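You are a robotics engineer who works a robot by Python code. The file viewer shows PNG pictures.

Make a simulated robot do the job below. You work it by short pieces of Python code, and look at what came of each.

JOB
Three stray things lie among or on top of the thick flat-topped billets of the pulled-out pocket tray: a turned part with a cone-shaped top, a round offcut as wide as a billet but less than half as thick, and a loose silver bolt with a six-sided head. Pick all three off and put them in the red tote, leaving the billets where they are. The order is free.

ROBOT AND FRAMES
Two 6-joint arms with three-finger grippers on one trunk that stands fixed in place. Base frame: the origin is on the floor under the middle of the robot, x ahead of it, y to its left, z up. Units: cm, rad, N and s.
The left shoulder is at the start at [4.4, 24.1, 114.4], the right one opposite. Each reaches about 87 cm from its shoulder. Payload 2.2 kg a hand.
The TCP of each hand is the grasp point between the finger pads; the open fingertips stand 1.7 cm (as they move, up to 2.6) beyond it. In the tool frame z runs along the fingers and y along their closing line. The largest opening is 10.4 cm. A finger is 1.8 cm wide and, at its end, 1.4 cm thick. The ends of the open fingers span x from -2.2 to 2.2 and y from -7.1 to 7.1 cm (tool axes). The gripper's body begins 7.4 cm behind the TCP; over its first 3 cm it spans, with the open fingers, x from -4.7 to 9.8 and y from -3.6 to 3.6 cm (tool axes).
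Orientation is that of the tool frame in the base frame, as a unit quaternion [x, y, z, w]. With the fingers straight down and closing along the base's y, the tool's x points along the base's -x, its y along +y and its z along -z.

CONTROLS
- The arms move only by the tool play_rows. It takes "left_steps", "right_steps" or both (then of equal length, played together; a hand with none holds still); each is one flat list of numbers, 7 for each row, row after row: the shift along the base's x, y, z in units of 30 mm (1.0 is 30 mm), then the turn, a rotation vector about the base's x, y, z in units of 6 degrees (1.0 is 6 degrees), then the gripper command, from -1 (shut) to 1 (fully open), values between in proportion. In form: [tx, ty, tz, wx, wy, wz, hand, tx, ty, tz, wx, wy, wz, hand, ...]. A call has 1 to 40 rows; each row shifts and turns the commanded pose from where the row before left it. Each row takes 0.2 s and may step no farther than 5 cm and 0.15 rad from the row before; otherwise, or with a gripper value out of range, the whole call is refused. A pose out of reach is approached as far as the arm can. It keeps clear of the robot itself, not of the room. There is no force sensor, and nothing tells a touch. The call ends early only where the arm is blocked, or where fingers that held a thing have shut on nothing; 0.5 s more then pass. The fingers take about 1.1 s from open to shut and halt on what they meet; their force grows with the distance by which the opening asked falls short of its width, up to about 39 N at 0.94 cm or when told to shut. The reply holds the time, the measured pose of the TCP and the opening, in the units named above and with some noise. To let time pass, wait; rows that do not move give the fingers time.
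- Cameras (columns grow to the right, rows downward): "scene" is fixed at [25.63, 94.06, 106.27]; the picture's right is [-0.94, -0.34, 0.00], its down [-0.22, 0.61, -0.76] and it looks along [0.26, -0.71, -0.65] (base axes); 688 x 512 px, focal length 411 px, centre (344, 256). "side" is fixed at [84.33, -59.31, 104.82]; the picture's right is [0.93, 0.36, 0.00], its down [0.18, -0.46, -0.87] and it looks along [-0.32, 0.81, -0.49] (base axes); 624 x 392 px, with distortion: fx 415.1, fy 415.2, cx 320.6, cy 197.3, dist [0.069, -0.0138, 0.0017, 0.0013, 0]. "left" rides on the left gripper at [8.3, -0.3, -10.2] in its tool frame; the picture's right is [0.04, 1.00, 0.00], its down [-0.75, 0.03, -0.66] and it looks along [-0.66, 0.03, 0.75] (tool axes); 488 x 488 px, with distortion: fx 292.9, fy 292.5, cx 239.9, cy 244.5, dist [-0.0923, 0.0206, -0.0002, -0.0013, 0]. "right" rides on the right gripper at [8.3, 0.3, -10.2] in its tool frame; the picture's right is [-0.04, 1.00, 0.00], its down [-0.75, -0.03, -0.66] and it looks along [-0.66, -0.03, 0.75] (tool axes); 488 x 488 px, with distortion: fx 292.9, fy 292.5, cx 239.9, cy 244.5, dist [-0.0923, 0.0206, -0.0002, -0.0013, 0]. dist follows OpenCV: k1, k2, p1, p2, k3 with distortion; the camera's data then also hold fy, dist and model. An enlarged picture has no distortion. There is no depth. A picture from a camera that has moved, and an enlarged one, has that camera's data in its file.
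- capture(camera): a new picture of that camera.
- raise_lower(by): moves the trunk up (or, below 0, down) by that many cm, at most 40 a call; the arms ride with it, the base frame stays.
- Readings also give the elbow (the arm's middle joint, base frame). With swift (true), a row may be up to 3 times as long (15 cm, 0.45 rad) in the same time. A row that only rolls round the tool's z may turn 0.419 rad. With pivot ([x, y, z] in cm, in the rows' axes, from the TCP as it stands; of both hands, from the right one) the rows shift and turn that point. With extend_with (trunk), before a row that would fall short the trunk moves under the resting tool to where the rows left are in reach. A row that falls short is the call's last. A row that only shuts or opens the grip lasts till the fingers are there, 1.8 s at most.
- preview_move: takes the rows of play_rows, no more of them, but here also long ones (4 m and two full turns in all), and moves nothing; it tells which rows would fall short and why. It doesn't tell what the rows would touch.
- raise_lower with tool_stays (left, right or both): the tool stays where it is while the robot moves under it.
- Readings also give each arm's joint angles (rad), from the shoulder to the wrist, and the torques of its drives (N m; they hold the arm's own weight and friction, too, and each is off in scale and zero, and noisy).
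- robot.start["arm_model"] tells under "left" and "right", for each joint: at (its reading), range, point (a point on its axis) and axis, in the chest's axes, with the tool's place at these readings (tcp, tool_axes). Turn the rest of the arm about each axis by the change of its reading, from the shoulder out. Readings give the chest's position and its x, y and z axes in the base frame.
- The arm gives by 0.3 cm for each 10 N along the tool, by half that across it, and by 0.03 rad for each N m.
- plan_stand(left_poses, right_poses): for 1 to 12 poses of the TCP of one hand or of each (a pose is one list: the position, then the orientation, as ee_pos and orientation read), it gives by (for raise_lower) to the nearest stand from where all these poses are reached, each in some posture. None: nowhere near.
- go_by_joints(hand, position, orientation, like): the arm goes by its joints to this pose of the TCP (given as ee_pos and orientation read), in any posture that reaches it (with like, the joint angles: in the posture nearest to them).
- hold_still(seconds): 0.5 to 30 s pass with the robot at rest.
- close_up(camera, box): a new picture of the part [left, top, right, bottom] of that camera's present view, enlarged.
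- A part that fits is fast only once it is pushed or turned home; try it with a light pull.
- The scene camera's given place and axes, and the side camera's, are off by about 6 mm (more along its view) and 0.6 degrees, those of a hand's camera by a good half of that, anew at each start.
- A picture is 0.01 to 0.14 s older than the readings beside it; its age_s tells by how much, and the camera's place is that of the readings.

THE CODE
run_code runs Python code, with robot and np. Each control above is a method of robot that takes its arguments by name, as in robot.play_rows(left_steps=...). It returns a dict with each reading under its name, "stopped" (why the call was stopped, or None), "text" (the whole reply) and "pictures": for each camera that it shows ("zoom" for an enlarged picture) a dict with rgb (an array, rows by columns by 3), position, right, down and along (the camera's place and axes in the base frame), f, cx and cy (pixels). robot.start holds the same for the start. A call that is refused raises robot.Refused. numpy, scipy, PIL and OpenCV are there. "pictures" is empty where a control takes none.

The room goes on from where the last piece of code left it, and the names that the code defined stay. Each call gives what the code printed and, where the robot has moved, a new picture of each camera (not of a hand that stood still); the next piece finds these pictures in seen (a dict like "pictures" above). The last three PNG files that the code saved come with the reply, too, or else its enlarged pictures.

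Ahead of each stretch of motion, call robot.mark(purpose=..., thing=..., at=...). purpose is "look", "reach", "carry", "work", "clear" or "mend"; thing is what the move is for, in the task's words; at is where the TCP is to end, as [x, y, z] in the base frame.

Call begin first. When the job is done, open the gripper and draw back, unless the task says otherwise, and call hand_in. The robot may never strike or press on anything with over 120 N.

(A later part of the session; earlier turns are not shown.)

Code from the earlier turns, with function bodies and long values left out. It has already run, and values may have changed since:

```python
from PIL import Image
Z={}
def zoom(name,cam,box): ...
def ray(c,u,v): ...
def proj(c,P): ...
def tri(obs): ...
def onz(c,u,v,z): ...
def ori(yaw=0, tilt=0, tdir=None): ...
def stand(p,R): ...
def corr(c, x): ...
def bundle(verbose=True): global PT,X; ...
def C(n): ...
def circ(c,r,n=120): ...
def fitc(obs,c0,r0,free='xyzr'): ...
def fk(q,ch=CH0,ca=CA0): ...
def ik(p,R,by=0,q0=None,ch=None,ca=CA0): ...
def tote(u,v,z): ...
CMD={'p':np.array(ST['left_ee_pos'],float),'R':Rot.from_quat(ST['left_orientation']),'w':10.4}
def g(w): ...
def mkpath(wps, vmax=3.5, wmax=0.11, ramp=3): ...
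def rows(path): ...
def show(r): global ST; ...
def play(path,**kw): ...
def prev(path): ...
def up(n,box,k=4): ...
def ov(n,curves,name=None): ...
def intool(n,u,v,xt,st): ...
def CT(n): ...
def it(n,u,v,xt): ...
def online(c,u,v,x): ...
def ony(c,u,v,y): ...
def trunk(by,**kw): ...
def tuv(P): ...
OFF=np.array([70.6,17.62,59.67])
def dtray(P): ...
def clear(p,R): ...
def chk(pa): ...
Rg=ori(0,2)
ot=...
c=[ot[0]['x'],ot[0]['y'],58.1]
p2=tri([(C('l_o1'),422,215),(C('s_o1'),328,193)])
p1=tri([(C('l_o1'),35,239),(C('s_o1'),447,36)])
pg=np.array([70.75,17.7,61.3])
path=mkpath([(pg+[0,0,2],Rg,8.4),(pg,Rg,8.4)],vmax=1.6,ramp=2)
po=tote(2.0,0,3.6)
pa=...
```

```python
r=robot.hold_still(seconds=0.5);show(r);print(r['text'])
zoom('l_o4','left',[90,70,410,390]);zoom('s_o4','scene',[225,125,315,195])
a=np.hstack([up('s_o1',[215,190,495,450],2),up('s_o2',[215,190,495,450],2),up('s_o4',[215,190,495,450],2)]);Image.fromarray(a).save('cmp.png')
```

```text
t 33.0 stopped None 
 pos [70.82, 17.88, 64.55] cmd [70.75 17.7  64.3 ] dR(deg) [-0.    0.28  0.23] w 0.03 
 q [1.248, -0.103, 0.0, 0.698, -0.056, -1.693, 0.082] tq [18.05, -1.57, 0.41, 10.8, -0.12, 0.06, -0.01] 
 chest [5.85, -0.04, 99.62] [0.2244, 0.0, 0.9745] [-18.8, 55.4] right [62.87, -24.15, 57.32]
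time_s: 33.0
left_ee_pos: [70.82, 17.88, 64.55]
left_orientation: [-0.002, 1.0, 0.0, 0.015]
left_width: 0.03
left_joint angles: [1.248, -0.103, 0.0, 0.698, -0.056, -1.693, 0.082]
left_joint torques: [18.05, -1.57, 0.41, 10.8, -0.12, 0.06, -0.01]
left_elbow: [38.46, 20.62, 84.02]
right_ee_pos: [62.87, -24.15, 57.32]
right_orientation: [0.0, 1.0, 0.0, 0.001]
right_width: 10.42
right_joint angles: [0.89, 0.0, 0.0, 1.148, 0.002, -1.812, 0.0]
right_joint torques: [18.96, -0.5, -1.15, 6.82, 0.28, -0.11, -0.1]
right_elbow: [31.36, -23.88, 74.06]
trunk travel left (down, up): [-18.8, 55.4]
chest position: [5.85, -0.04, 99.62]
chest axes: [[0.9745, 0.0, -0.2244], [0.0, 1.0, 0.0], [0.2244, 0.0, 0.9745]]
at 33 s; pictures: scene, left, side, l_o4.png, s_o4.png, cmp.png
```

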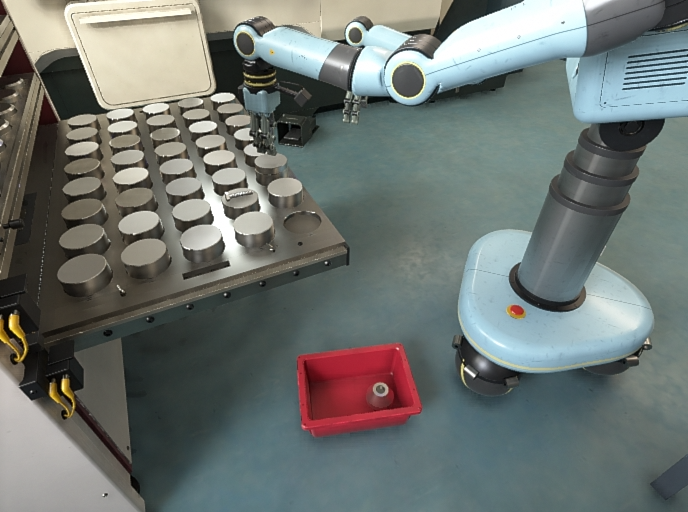

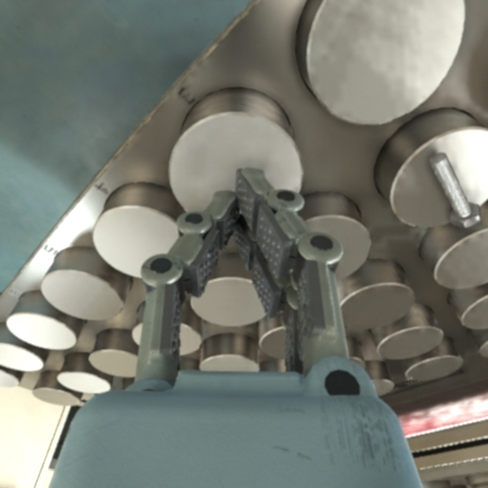

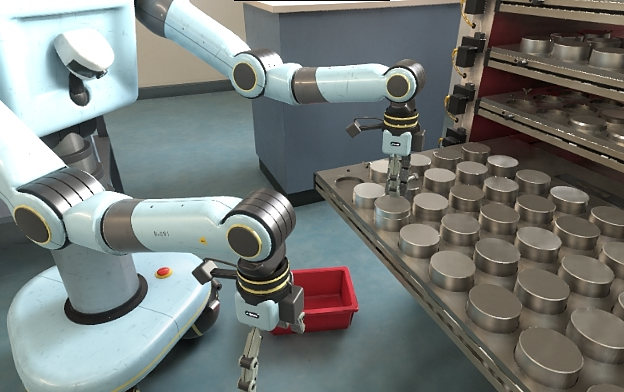

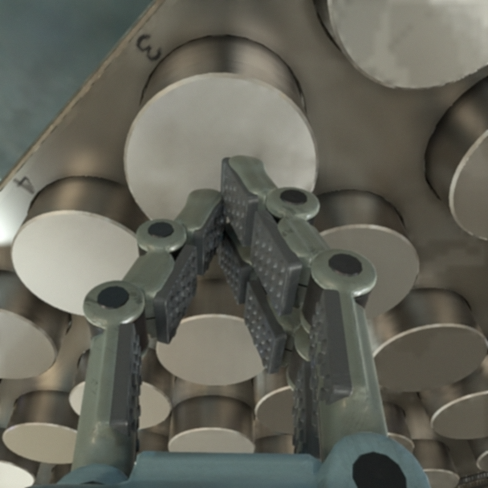

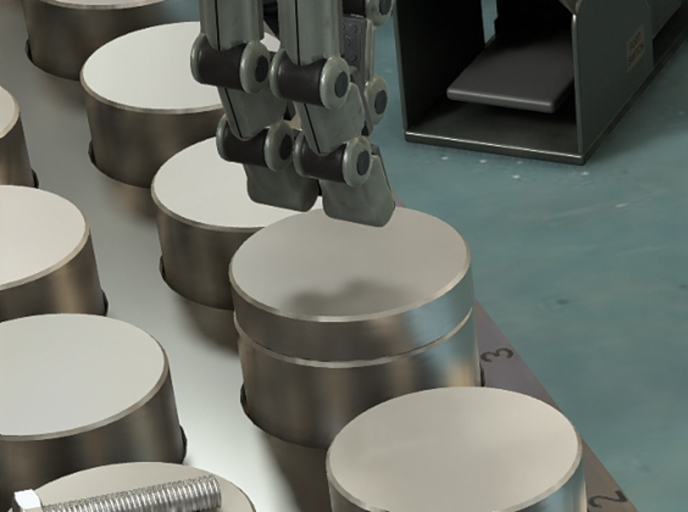

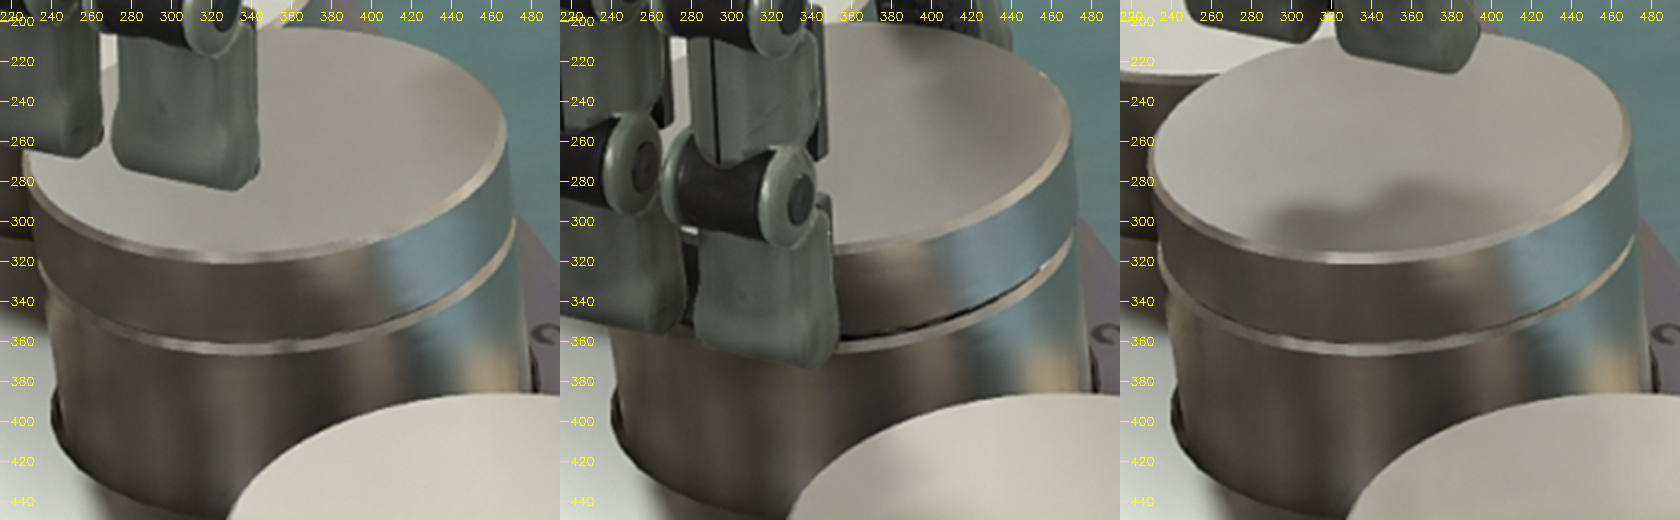

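```python
pg=np.array([70.7,17.62,61.15])
robot.mark(purpose='mend',thing='round offcut',at=[float(a) for a in pg])
path=[(CMD['p'],Rg,8.3)]+[(p,R,8.3) for p,R,w in mkpath([(pg,Rg,8.3)],vmax=1.6,ramp=2)]
play(path)
zoom('l_o5','left',[100,120,400,420]);zoom('s_o5','scene',[225,125,315,195]);zoom('d_o5','side',[345,170,455,245])
```

```text
t 35.3 stopped None 
 pos [70.74, 17.66, 61.26] cmd [70.7  17.62 61.15] dR(deg) [ 0.11 -0.06  0.12] w 8.31 
 q [1.232, -0.105, 0.0, 0.628, -0.059, -1.602, 0.087] tq [18.06, -1.44, 0.32, 11.14, 0.03, 0.07, 0.06] 
 chest [5.85, -0.04, 99.62] [0.2244, 0.0, 0.9745] [-18.8, 55.4] right [62.87, -24.15, 57.32]
at 35 s; pictures: scene, left, side, l_o5.png, s_o5.png, d_o5.png
```

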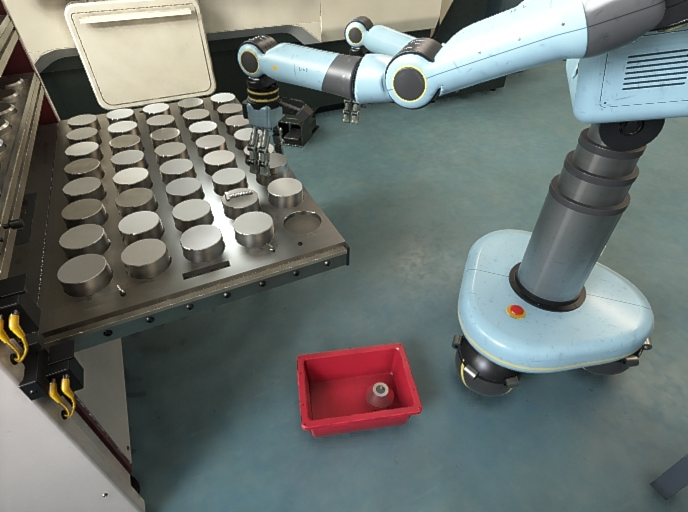

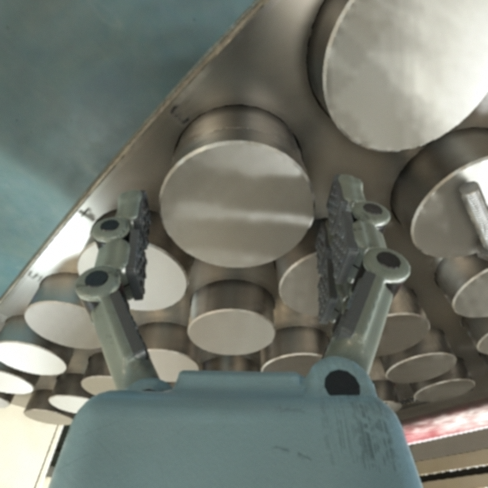

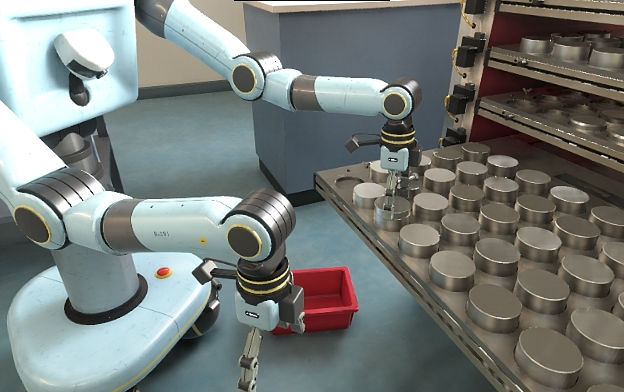

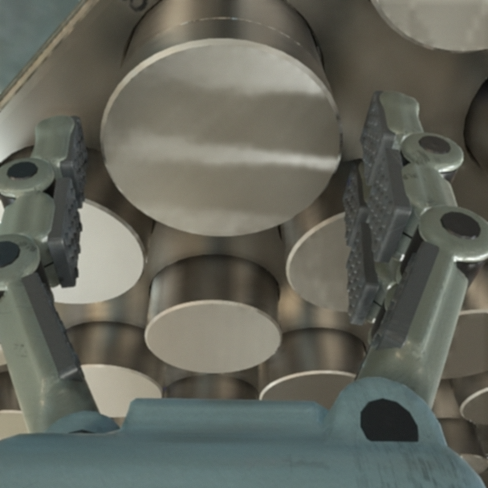

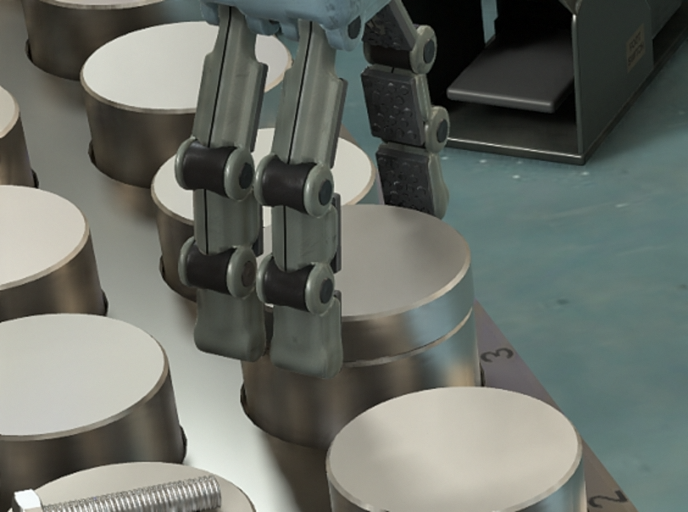

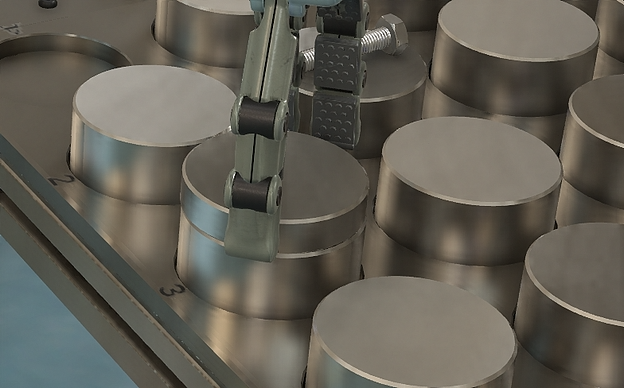

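```python
p2=tri([(C('l_o5'),433,144),(C('s_o5'),326,291)]);p1=tri([(C('l_o5'),21,170),(C('s_o5'),441,131)]);print(p2,p1)
print('finger centre',(p2[0][0]+2.2+p1[0][0]+.95)/2,(p1[0][1]+p2[0][1])/2,'tips',(p1[0][2]+p2[0][2])/2-3.16+.05)
p2=tri([(C('l_o2'),412,140),(C('s_o2'),335,291)]);p1=tri([(C('l_o2'),43,166),(C('s_o2'),436,144)]);print('first try',p2,p1)
print(fitc([('l_o5',[(100,140),(342,140),(220,38),(220,236)])],[70.6,17.6,59.6],3.8,'xyr'))
for y in (11.9,12.1,12.3): print(ony(C('d_o5'),248,259,y), ony(C('d_o2'),253,257,y+.65))
```

```text
(array([68.41, 22.95, 61.81]), [0.08, 0.08]) (array([69.66, 12.42, 61.87]), [0.06, 0.06])
finger centre 70.60999999999999 17.685 tips 58.730000000000004
first try (array([68.58, 22.2 , 61.41]), [0.11, 0.11]) (array([69.83, 12.56, 61.47]), [0.08, 0.08])
({'x': 70.75, 'y': 17.7, 'z': 59.6, 'r': 3.81}, array([-0.01, -0.01,  0.01,  0.01]))
[70.83 11.9  59.02] [70.9  12.55 58.74]
[70.79 12.1  58.89] [70.86 12.75 58.61]
[70.76 12.3  58.76] [70.83 12.95 58.48]
at 35 s; pictures: none, as the robot has not moved
```

```python
pg=CMD['p']+[0.06,0,-0.2]
robot.mark(purpose='mend',thing='round offcut',at=[float(a) for a in pg])
play([(pg,Rg,8.3),(pg,Rg,0),(pg,Rg,0)])
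zoom('l_o6','left',[100,120,400,420])
robot.mark(purpose='carry',thing='round offcut',at=[float(a) for a in po.round(1)])
play([(pg+[0,0,d],Rg,0) for d in (0.15,0.45,0.8,1.1,1.2)])
zoom('l_o7','left',[100,120,400,420]);zoom('s_o7','scene',[225,125,315,195]);zoom('d_o7','side',[345,170,455,245])
```

```text
t 36.4 stopped None 
 pos [70.87, 17.68, 60.99] cmd [70.76 17.62 60.95] dR(deg) [0.11 0.05 0.12] w 7.27 
 q [1.244, -0.103, 0.0, 0.597, -0.058, -1.583, 0.087] tq [17.9, -1.13, 0.91, 11.57, -0.09, 0.09, 0.07] 
 chest [5.85, -0.04, 99.62] [0.2244, 0.0, 0.9745] [-18.8, 55.4] right [62.87, -24.14, 57.33]
t 37.7 stopped None 
 pos [70.67, 17.79, 62.41] cmd [70.76 17.62 62.15] dR(deg) [0.11 0.05 0.12] w 7.27 
 q [1.236, -0.106, 0.0, 0.651, -0.061, -1.63, 0.087] tq [18.79, -2.19, 0.8, 11.03, 0.02, -0.04, 0.03] 
 chest [5.87, -0.04, 99.62] [0.2246, 0.0, 0.9745] [-18.8, 55.4] right [62.88, -24.15, 57.32]
at 38 s; pictures: scene, left, side, l_o7.png, s_o7.png, d_o7.png
```

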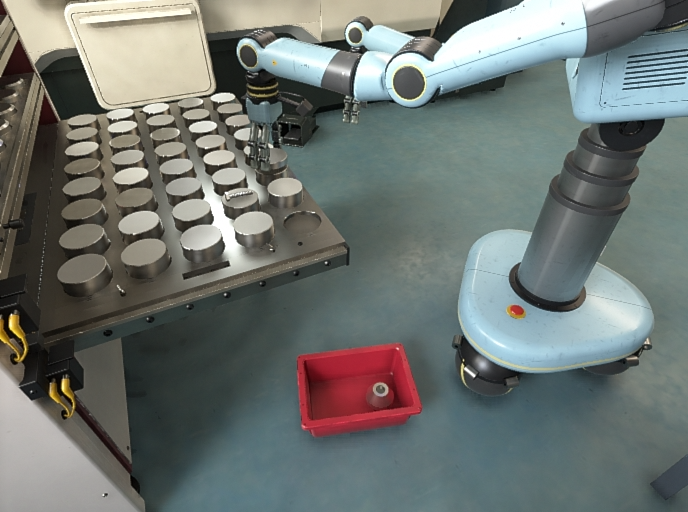

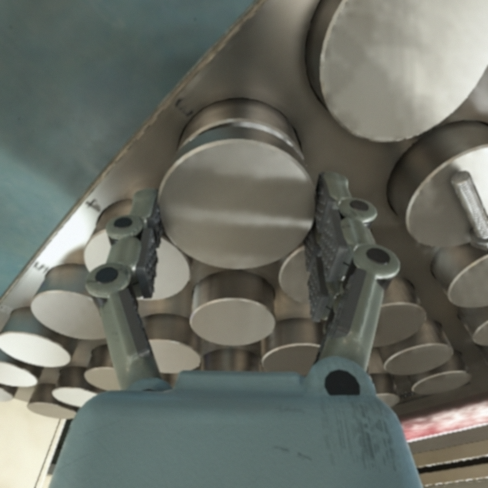

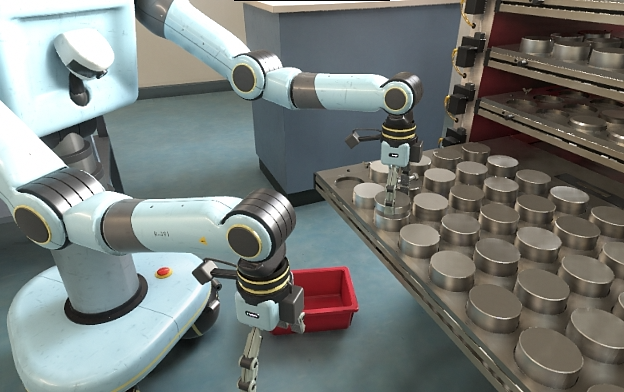

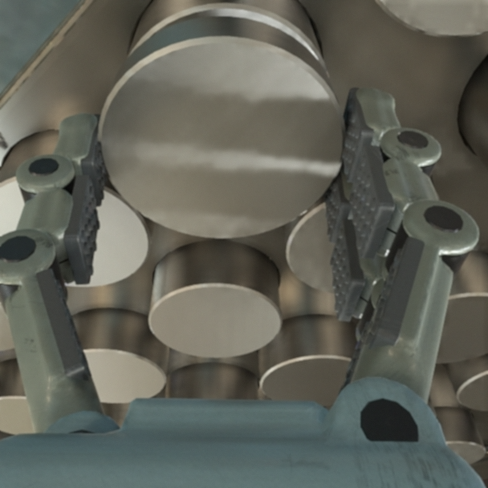

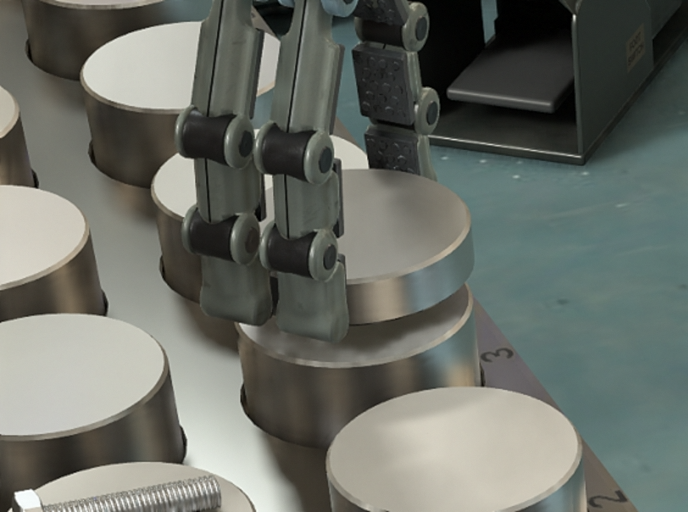

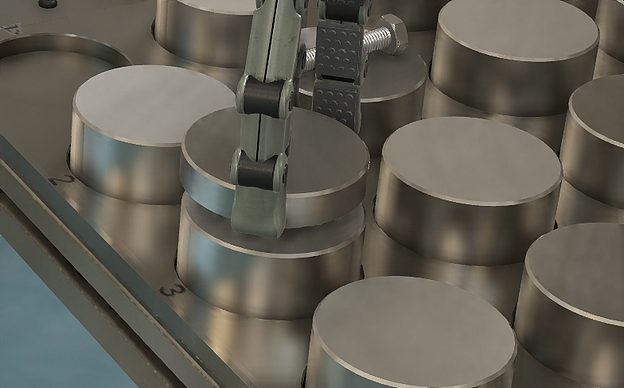

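```python
r=robot.hold_still(seconds=1.0);show(r)
zoom('l_o8','left',[100,120,400,420])
a=np.hstack([up(n,[80,0,380,260],2) for n in ('l_o6','l_o7','l_o8')]);Image.fromarray(a).save('cmp.png')
for n in ('l_o2','l_o6','l_o7','l_o8'):
    G=Z[n]['rgb'].astype(float).mean(2)[:,212:228].mean(1);d=np.abs(np.diff(G))
    def pk(a,b):
        i=a+np.argmax(d[a:b]);return i+(d[i+1]-d[i-1])/(d[i-1]+d[i]+d[i+1])
    print(n,round(pk(30,46),2),round(pk(232,242),2))
```

```text
t 38.7 stopped None 
 pos [70.67, 17.81, 62.39] cmd [70.76 17.62 62.15] dR(deg) [0.11 0.05 0.23] w 7.27 
 q [1.236, -0.106, 0.0, 0.651, -0.061, -1.63, 0.087] tq [19.01, -1.96, 0.46, 11.71, -0.1, -0.04, -0.06] 
 chest [5.87, -0.04, 99.62] [0.2246, 0.0, 0.9745] [-18.8, 55.4] right [62.88, -24.15, 57.31]
l_o2 39.9 238.69
l_o6 35.07 237.27
l_o7 35.09 237.64
l_o8 35.09 237.67
at 39 s; pictures: scene, side, l_o8.png, cmp.png
```

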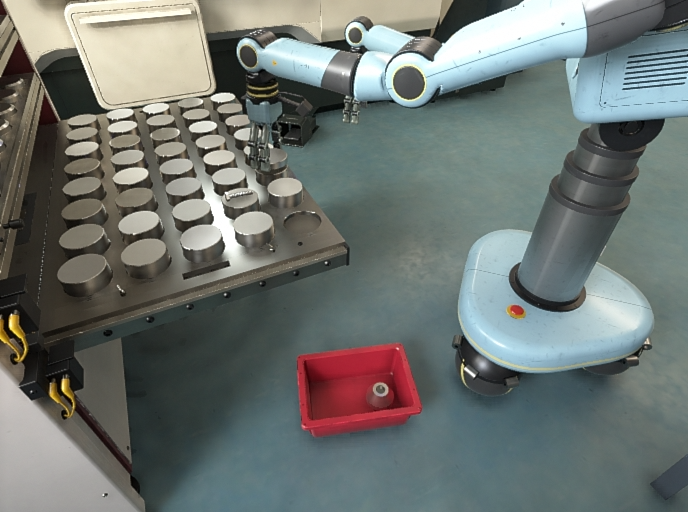

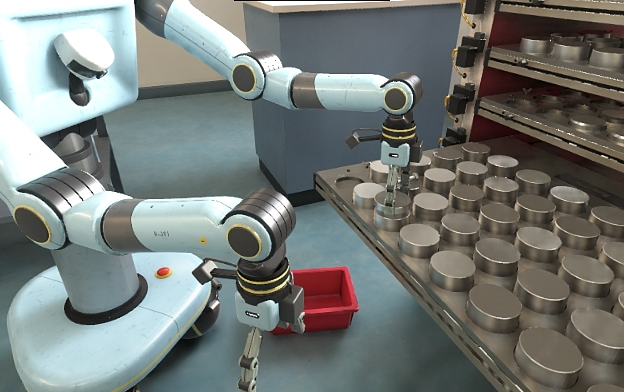

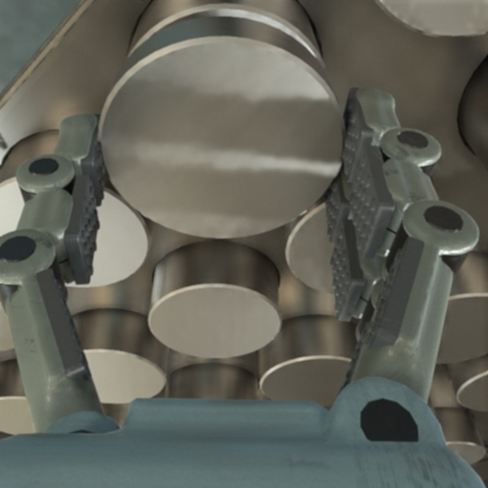

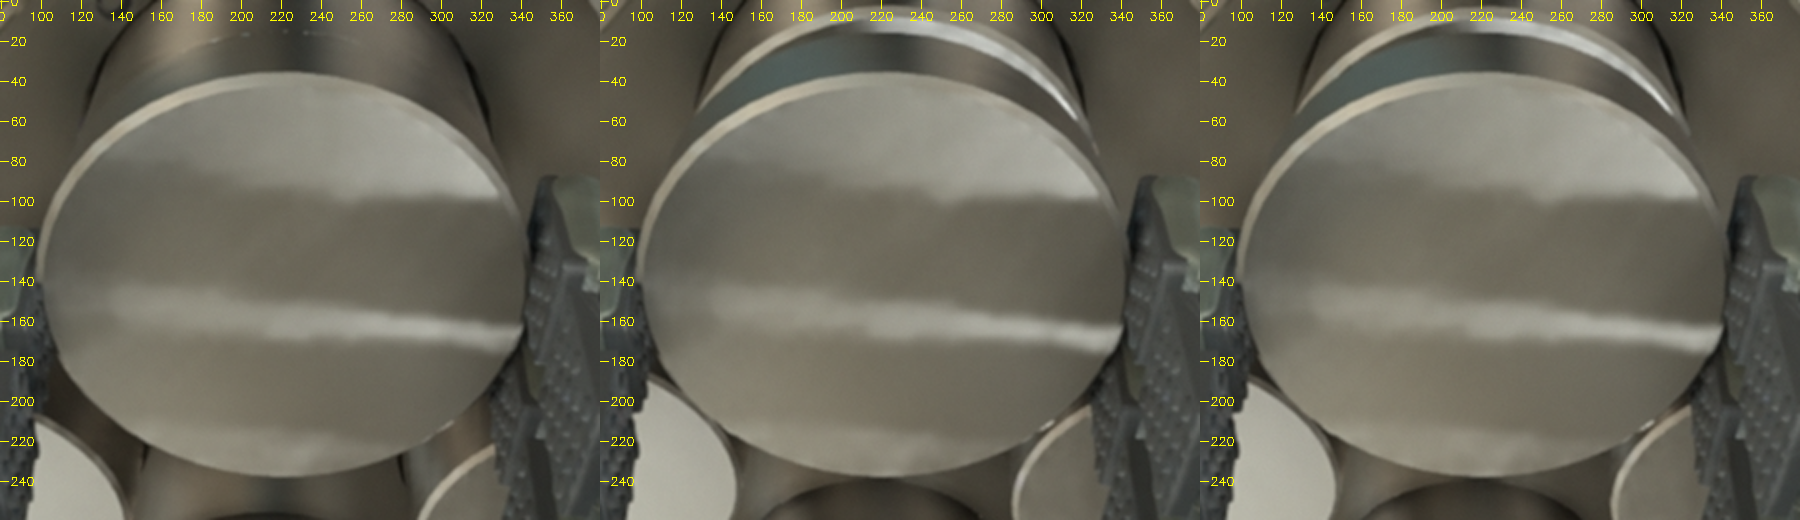

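```python
CMD['p']=np.array([70.7,17.75,62.3])
robot.mark(purpose='carry',thing='round offcut',at=[float(a) for a in po.round(1)])
pa=mkpath([(np.array([68.5,18,65.2]),ori(0,6),0),(np.array([45.5,24,64]),ori(2,25,0),0),(np.array([40,25,48]),ori(12,12,0),0),(np.array([38.5,30.5,35.5]),ori(22,3,10),0)],vmax=2.4,ramp=4)
chk(pa)
if 'every row' in prev(pa): play(pa)
zoom('l_o9','left',[100,120,400,420])
```

```text
[70.35 17.8  62.69] margin 0.3 err 0.0 elbow 0.73 clear 4.2
[69.51 17.95 63.29] margin 0.29 err 0.0 elbow 0.87 clear 4.8
[68.09 18.25 63.88] margin 0.23 err 0.0 elbow 1.04 clear 5.4
[66.1  18.71 64.34] margin 0.17 err 0.0 elbow 1.23 clear 5.8
[63.82 19.26 64.6 ] margin 0.13 err 0.0 elbow 1.4 clear 6.1
[61.54 19.83 64.7 ] margin 0.1 err 0.0 elbow 1.55 clear 6.2
[59.26 20.41 64.69] margin 0.09 err 0.0 elbow 1.68 clear 6.2
[56.98 21.01 64.6 ] margin 0.08 err 0.0 elbow 1.8 clear 6.3
[54.71 21.6  64.4 ] margin 0.08 err 0.0 elbow 1.91 clear 6.1
[52.46 22.17 64.  ] margin 0.09 err 0.0 elbow 2.0 clear 5.7
[50.26 22.73 63.36] margin 0.11 err 0.0 elbow 2.08 clear 5.3
[48.17 23.26 62.43] margin 0.14 err 0.0 elbow 2.15 clear 4.7
[46.25 23.72 61.14] margin 0.18 err 0.0 elbow 2.19 clear 4.2
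[44.63 24.1  59.48] margin 0.23 err 0.0 elbow 2.2 clear 3.7
[43.38 24.38 57.51] margin 0.27 err 0.0 elbow 2.19 clear 3.5
[42.52 24.55 55.32] margin 0.31 err 0.0 elbow 2.15 clear 3.8
[41.83 24.82 53.09] margin 0.35 err 0.0 elbow 2.1 clear 4.2
[41.23 25.24 50.85] margin 0.39 err 0.0 elbow 2.05 clear 4.4
[40.69 25.77 48.62] margin 0.42 err 0.0 elbow 1.99 clear 4.6
[40.21 26.39 46.4 ] margin 0.46 err 0.0 elbow 1.92 clear 5.3
[39.79 27.1  44.19] margin 0.5 err 0.0 elbow 1.85 clear 5.5
[39.41 27.87 41.99] margin 0.52 err 0.0 elbow 1.78 clear 5.0
[39.07 28.7  39.82] margin 0.53 err 0.0 elbow 1.7 clear 4.5
[38.83 29.4  38.08] margin 0.55 err 0.0 elbow 1.63 clear 4.1
[38.66 29.94 36.79] margin 0.55 err 0.0 elbow 1.57 clear 3.9
[38.55 30.31 35.93] margin 0.56 err 0.0 elbow 1.53 clear 3.4
[38.5 30.5 35.5] margin 0.56 err 0.0 elbow 1.51 clear 3.2
27 rows: every row is in reach
t 44.7 stopped None 
 pos [38.62, 30.43, 35.57] cmd [38.5 30.5 35.5] dR(deg) [-0.11  0.23 -0.08] w 7.27 
 q [0.11, 0.157, 0.0, 1.515, 0.15, -1.351, 0.377] tq [5.94, 4.17, 0.95, 10.89, -0.07, 0.05, 0.0] 
 chest [5.84, -0.03, 99.62] [0.2243, 0.0001, 0.9745] [-18.8, 55.4] right [62.86, -24.14, 57.33]
at 45 s; pictures: scene, left, side, l_o9.png
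```

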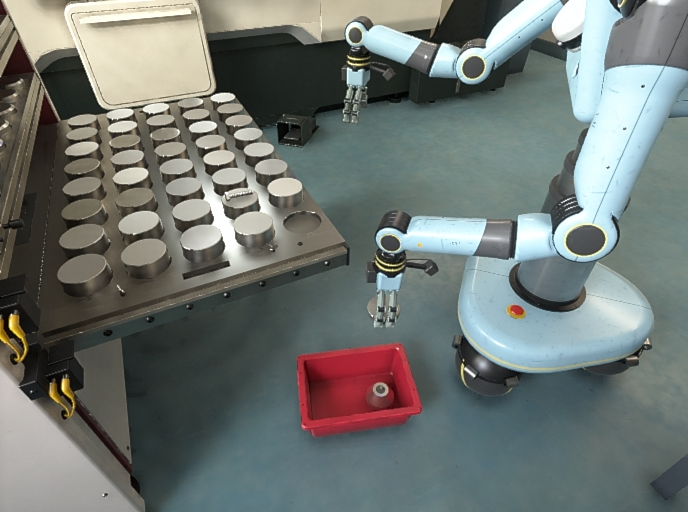

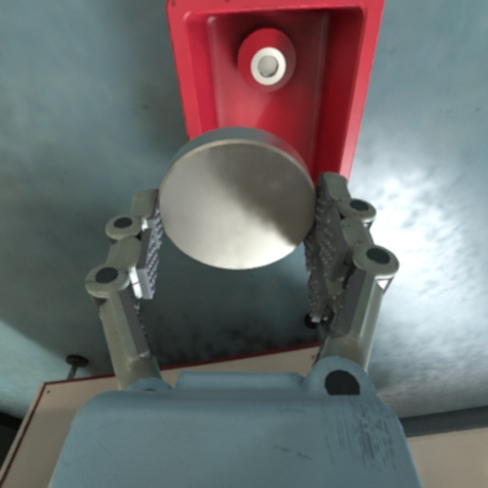

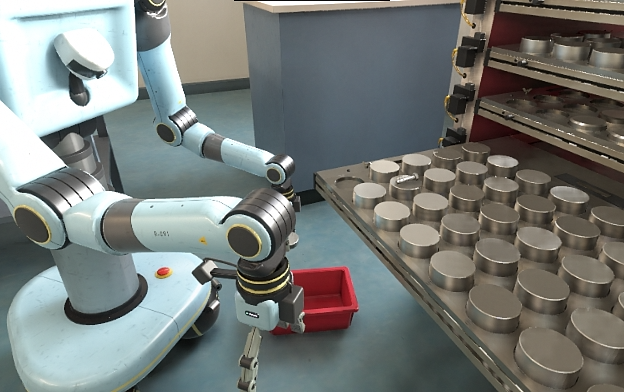

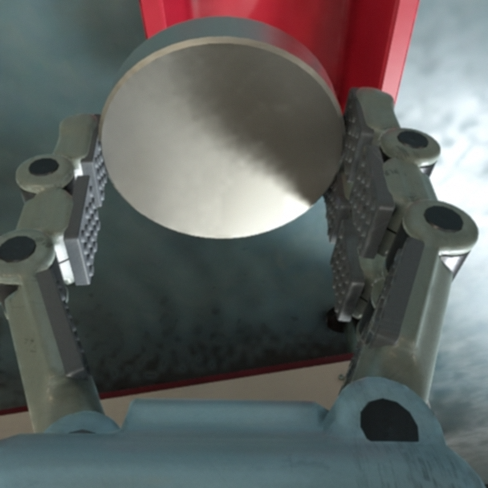

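```python
po=tote(1.7,0,3.35);Ro=ori(27.8,2)
robot.mark(purpose='carry',thing='round offcut',at=[float(a) for a in po.round(1)])
r=trunk(-18.8)
if r['stopped'] is None and r['left_width']>7:
    CMD['p']=(CMD['p']+np.array(r['left_ee_pos']))/2
    pa=mkpath([(tote(1.7,0,16),Ro,0),(tote(1.7,0,11),Ro,0),(po,Ro,0)],vmax=2.0,ramp=4)
    chk(pa)
    if 'every row' in prev(pa): play(pa)
zoom('l_o10','left',[60,40,420,400]);zoom('s_o10','scene',[290,335,430,440])
```

```text
t 47.6 stopped None 
 pos [38.54, 30.38, 16.7] cmd [38.5 30.5 16.7] dR(deg) [-0.11  0.23 -0.08] w 7.27 
 q [0.192, 0.182, 0.0, 1.688, 0.166, -1.337, 0.407] tq [3.24, 3.71, 0.22, 10.93, -0.25, 0.08, 0.0] 
 chest [12.4, -0.07, 80.82] [0.4734, 0.0001, 0.8808] [0.0, 74.2] right [62.83, -24.16, 38.64]
time_s: 47.6
[38.79 30.78 16.66] margin 0.6 err 0.0 elbow 1.68 clear 8.1
[39.34 31.46 16.58] margin 0.61 err 0.0 elbow 1.66 clear 7.6
[40.15 32.47 16.43] margin 0.63 err 0.0 elbow 1.63 clear 7.1
[41.23 33.82 16.15] margin 0.66 err 0.0 elbow 1.58 clear 6.6
[42.42 35.3  15.68] margin 0.68 err 0.0 elbow 1.51 clear 6.4
[43.53 36.69 14.85] margin 0.7 err 0.0 elbow 1.43 clear 7.0
[44.04 37.32 13.17] margin 0.7 err 0.0 elbow 1.33 clear 8.6
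[44.04 37.32 11.21] margin 0.68 err 0.0 elbow 1.24 clear 10.5
[44.04 37.32  9.24] margin 0.66 err 0.0 elbow 1.14 clear 12.5
[44.04 37.32  7.28] margin 0.65 err 0.0 elbow 1.02 clear 14.4
[44.04 37.32  5.71] margin 0.63 err 0.0 elbow 0.91 clear 16.0
[44.04 37.32  4.53] margin 0.63 err 0.0 elbow 0.82 clear 17.1
[44.04 37.32  3.74] margin 0.62 err 0.0 elbow 0.75 clear 17.9
[44.04 37.32  3.35] margin 0.62 err 0.0 elbow 0.72 clear 18.3
14 rows: every row is in reach
t 50.9 stopped None 
 pos [43.9, 37.23, 3.29] cmd [44.04 37.32  3.35] dR(deg) [ 0.07  0.13 -0.14] w 7.27 
 q [0.623, 0.213, 0.0, 0.726, 0.262, -0.848, 0.284] tq [7.07, 5.75, 0.03, 8.09, -0.17, -0.04, 0.11] 
 chest [12.4, -0.07, 80.82] [0.4734, 0.0001, 0.8808] [0.0, 74.2] right [62.8, -24.04, 38.54]
at 51 s; pictures: scene, right, left, side, l_o10.png, s_o10.png
```

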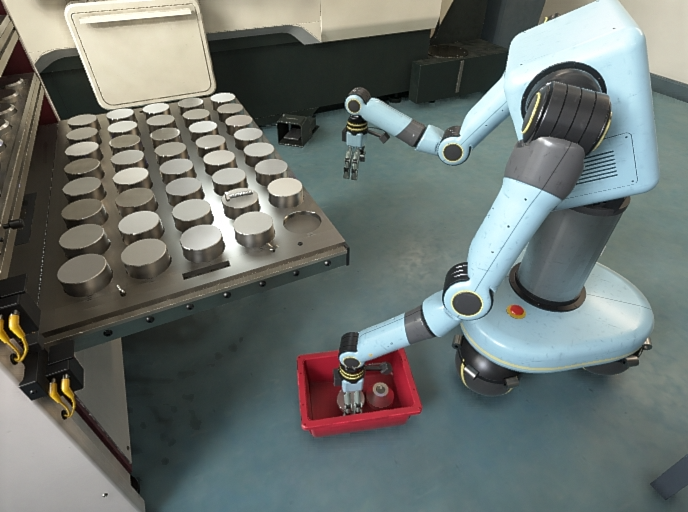

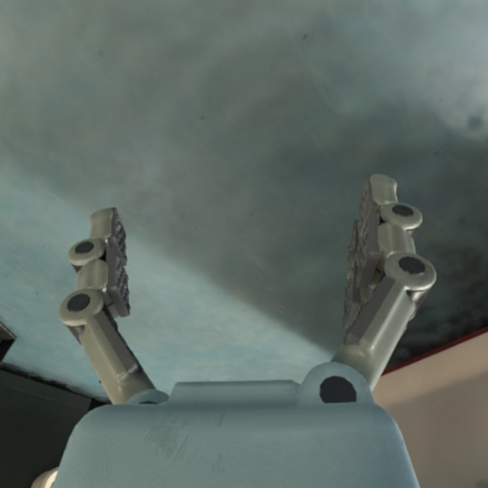

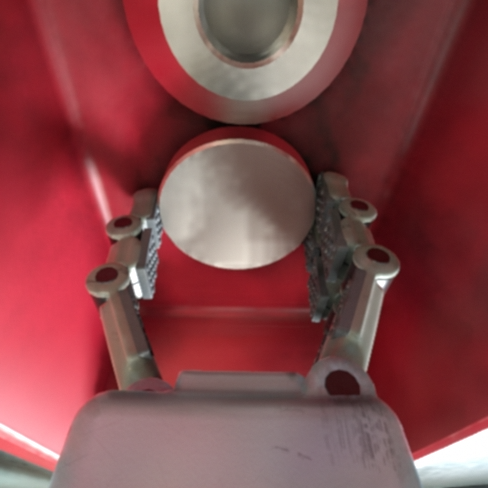

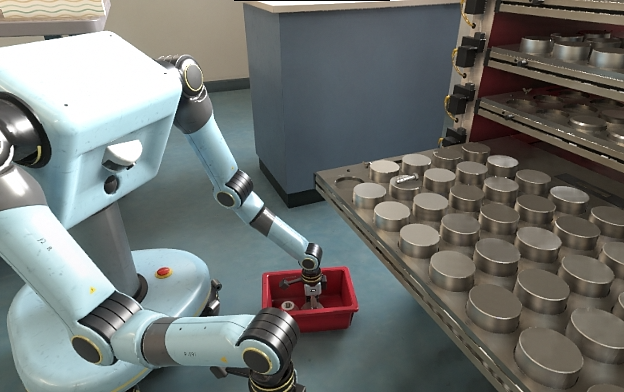

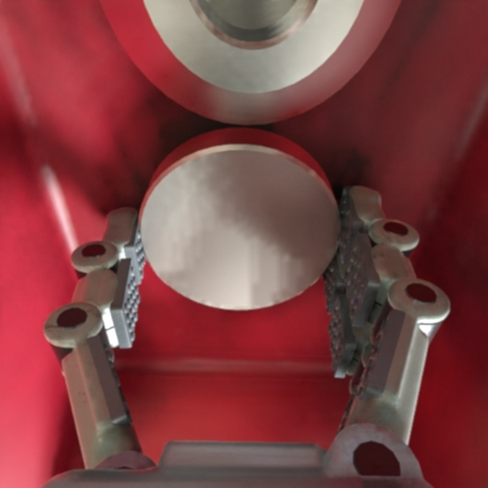

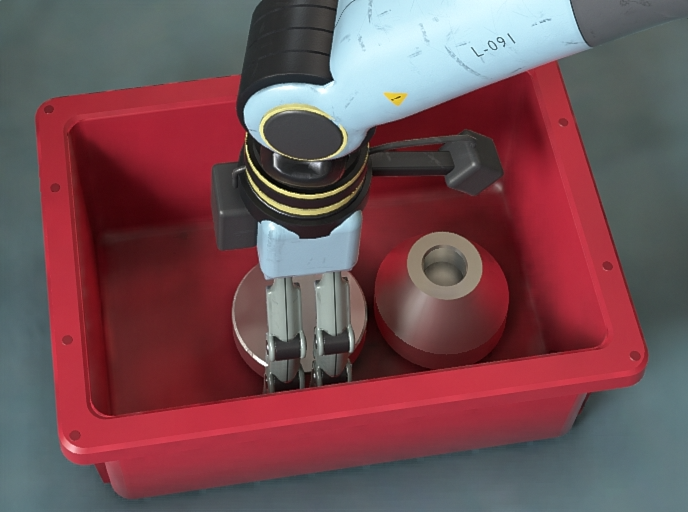

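```python
pu=np.array([38.5,31,16.5])
robot.mark(purpose='clear',thing='round offcut',at=[float(a) for a in pu])
pa=[(CMD['p'],CMD['R'],8.3)]+[(p,R,8.3) for p,R,w in mkpath([(tote(1.7,0,10),Ro,8.3),(tote(1.7,0,16),Ro,8.3),(pu,ori(30,3,10),8.3)],vmax=3,ramp=2)]
if 'every row' in prev(pa): play(pa)
print('closed pin2',it('l_o4',293,196,2.33),'pin3',it('l_o4',344,264,2.33),'tip',it('l_o4',226,157,2.2),'outer',it('l_o4',258,158,2.1),'tip1',it('l_o4',218,189,.95),'outer',it('l_o4',192,190,.9),'pin1',it('l_o4',160,229,1.05))
print('7.2 pin2',it('l_o3',413,139,2.33),'tip',it('l_o3',355,88,2.2),'tip1',it('l_o3',96,113,.95))
print(tri([(C('l_o4'),293,196),(C('s_o4'),364,165)]),Z['l_o4']['position'])
bt=tri([(C('l_b2'),137,263),(C('l_b3'),254,154),(C('s1'),270,223),(C('d1'),338,165)]);print('tip',bt)
bj=tri([(C('l_b2'),309,385),(C('l_b3'),360,359),(C('s1'),170,241),(C('d1'),408,144)]);print('junction',bj)
print('B2',fitc([('l_b2',[(55,287),(428,287),(241,176),(241,398)]),('l_b3',[(52,310),(430,21),(180,423)]),('s1',[(139,252),(295,245),(215,293)])],[70.8,31.5,58],3.8))
zoom('s_b','scene',[205,172,275,225]);zoom('d_b','side',[375,162,440,203])
```

```text
10 rows: every row is in reach
t 53.6 stopped None 
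 pos [38.39, 30.82, 16.72] cmd [38.5 31.  16.5] dR(deg) [ 0.03  0.02 -0.09] w 8.27 
 q [0.183, 0.194, 0.0, 1.689, 0.176, -1.328, 0.55] tq [2.78, 4.52, 0.34, 9.43, 0.03, -0.06, -0.06] 
 chest [12.39, -0.08, 80.82] [0.4733, 0.0, 0.8809] [0.0, 74.2] right [62.8, -24.04, 38.54]
closed pin2 [ 2.33  1.64 -0.26] pin3 [ 2.33  2.42 -3.07] tip [ 2.2  -0.17  2.18] outer [2.1  0.86 2.4 ] tip1 [ 0.95 -0.39  2.33] outer [ 0.9  -1.26  2.29] pin1 [ 1.05 -2.04 -0.22]
7.2 pin2 [ 2.33  4.47 -0.75] tip [2.2  3.7  2.17] tip1 [ 0.95 -4.15  2.3 ]
(array([68.57, 19.57, 64.25]), [0.1, 0.1]) [62.09 17.54 74.45]
tip (array([68.94, 29.54, 58.62]), [0.02, 0.09, 0.05, 0.03])
junction (array([72.44, 33.05, 58.99]), [0.04, 0.02, 0.09, 0.09])
B2 ({'x': 70.91, 'y': 31.6, 'z': 57.94, 'r': 3.82}, array([-0.01, -0.05,  0.01,  0.05, -0.05, -0.11,  0.1 , -0.12,  0.09,  0.09]))
at 54 s; pictures: scene, left, side, s_b.png, d_b.png
```

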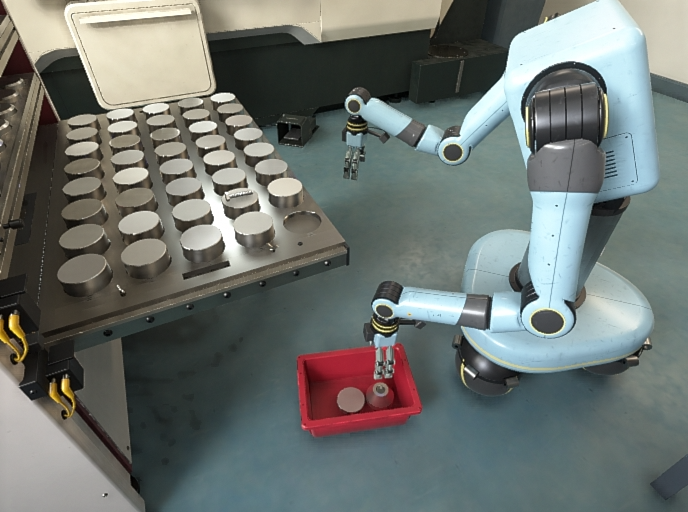

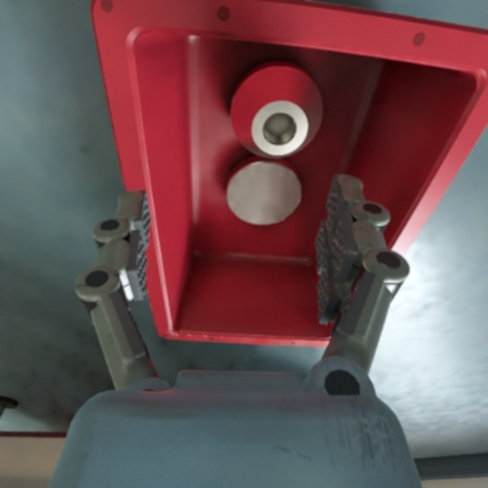

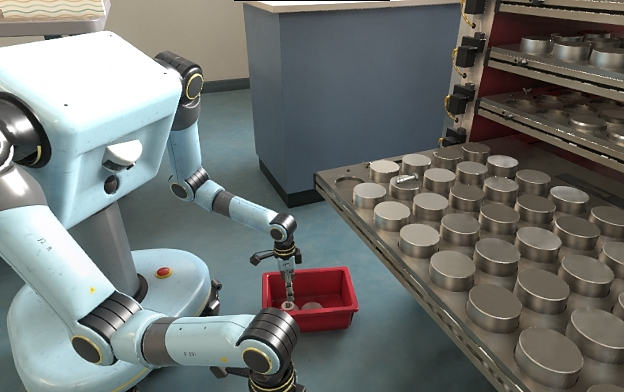

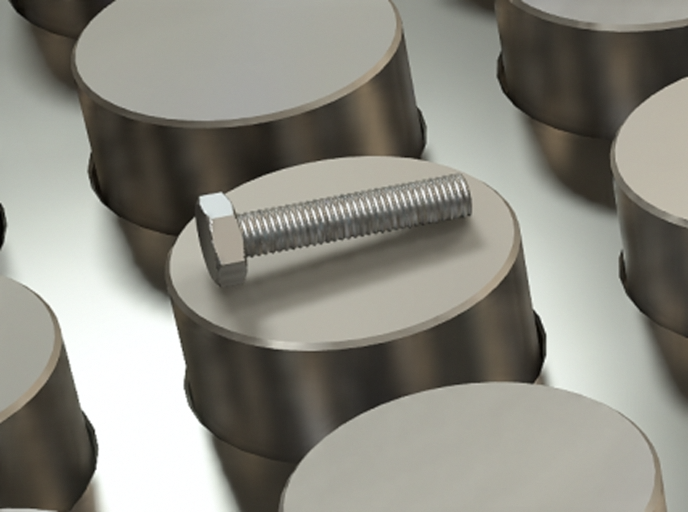

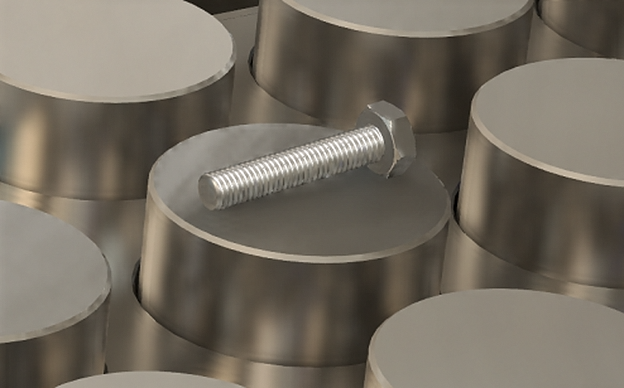

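```python
Rb=ori(45);pb=np.array([70.64,31.24,61.15])
robot.mark(purpose='reach',thing='loose silver bolt',at=[float(a) for a in pb])
r=trunk(18.8)
CMD['p']=(CMD['p']+np.array(r['left_ee_pos']))/2
pa=mkpath([(np.array([40,25.5,47]),ori(32,13,0),6),(np.array([47,25.5,65]),ori(40,26,0),3.2),(pb+[-4,-1,3.8],ori(45,8,0),3.2),(pb+[0,0,2.8],Rb,3.2)])
chk(pa+[(pb,Rb,3.2)])
t=prev(pa+[(pb,Rb,3.2)])
if 'every row' in t and min(clear(p,R) for p,R,w in pa)>1.8:
    play(pa)
    zoom('l_b4','left',[130,90,350,310]);zoom('s_b4','scene',[195,155,280,220]);zoom('d_b4','side',[370,150,440,195])
```

```text
t 56.5 stopped None 
 pos [38.49, 31.02, 35.17] cmd [38.5 31.  35.3] dR(deg) [ 0.11  0.16 -0.09] w 8.27 
 q [0.108, 0.168, 0.0, 1.501, 0.159, -1.337, 0.515] tq [4.84, 3.95, 0.53, 10.5, -0.09, -0.06, 0.06] 
 chest [5.8, 0.01, 99.61] [0.2242, 0.0, 0.9745] [-18.8, 55.4] right [62.83, -24.16, 57.39]
time_s: 56.5
[38.61 30.61 36.09] margin 0.57 err 0.0 elbow 1.54 clear 3.4
[38.85 29.85 37.82] margin 0.56 err 0.0 elbow 1.61 clear 3.9
[39.28 28.79 40.44] margin 0.54 err 0.0 elbow 1.72 clear 4.4
[39.87 27.7  43.53] margin 0.52 err 0.0 elbow 1.83 clear 5.0
[40.58 26.79 46.66] margin 0.49 err 0.0 elbow 1.93 clear 5.5
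[41.42 26.09 49.8 ] margin 0.43 err 0.0 elbow 2.01 clear 5.6
[42.4  25.65 52.96] margin 0.38 err 0.0 elbow 2.09 clear 5.2
[43.53 25.5  56.09] margin 0.32 err 0.0 elbow 2.15 clear 4.5
[45.03 25.58 59.06] margin 0.26 err 0.0 elbow 2.18 clear 4.0
[47.15 25.85 61.61] margin 0.2 err 0.0 elbow 2.17 clear 4.0
[49.84 26.33 63.49] margin 0.14 err 0.0 elbow 2.11 clear 4.5
[52.92 26.97 64.57] margin 0.11 err 0.0 elbow 2.0 clear 5.1
[56.14 27.71 64.97] margin 0.09 err 0.0 elbow 1.86 clear 5.7
[59.38 28.49 64.95] margin 0.1 err 0.0 elbow 1.68 clear 5.8
[62.62 29.27 64.85] margin 0.12 err 0.0 elbow 1.48 clear 5.9
[65.85 30.06 64.65] margin 0.16 err 0.0 elbow 1.24 clear 5.9
[68.26 30.65 64.39] margin 0.22 err 0.0 elbow 0.99 clear 5.8
[69.86 31.05 64.12] margin 0.29 err 0.0 elbow 0.76 clear 5.6
[70.64 31.24 63.95] margin 0.34 err 0.0 elbow 0.6 clear 5.4
[70.64 31.24 61.15] margin 0.44 err 0.0 elbow 0.48 clear 2.6
20 rows: every row is in reach
t 60.9 stopped None 
 pos [70.85, 31.29, 64.01] cmd [70.64 31.24 63.95] dR(deg) [-0.32 -0.13  0.18] w 3.08 
 q [1.288, 0.117, 0.0, 0.6, 0.061, -1.663, 0.693] tq [17.64, 1.83, 0.63, 10.96, -0.16, -0.04, 0.05] 
 chest [5.83, 0.01, 99.61] [0.2245, 0.0, 0.9745] [-18.8, 55.4] right [62.85, -24.15, 57.44]
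at 61 s; pictures: scene, right, left, side, l_b4.png, s_b4.png, d_b4.png
```

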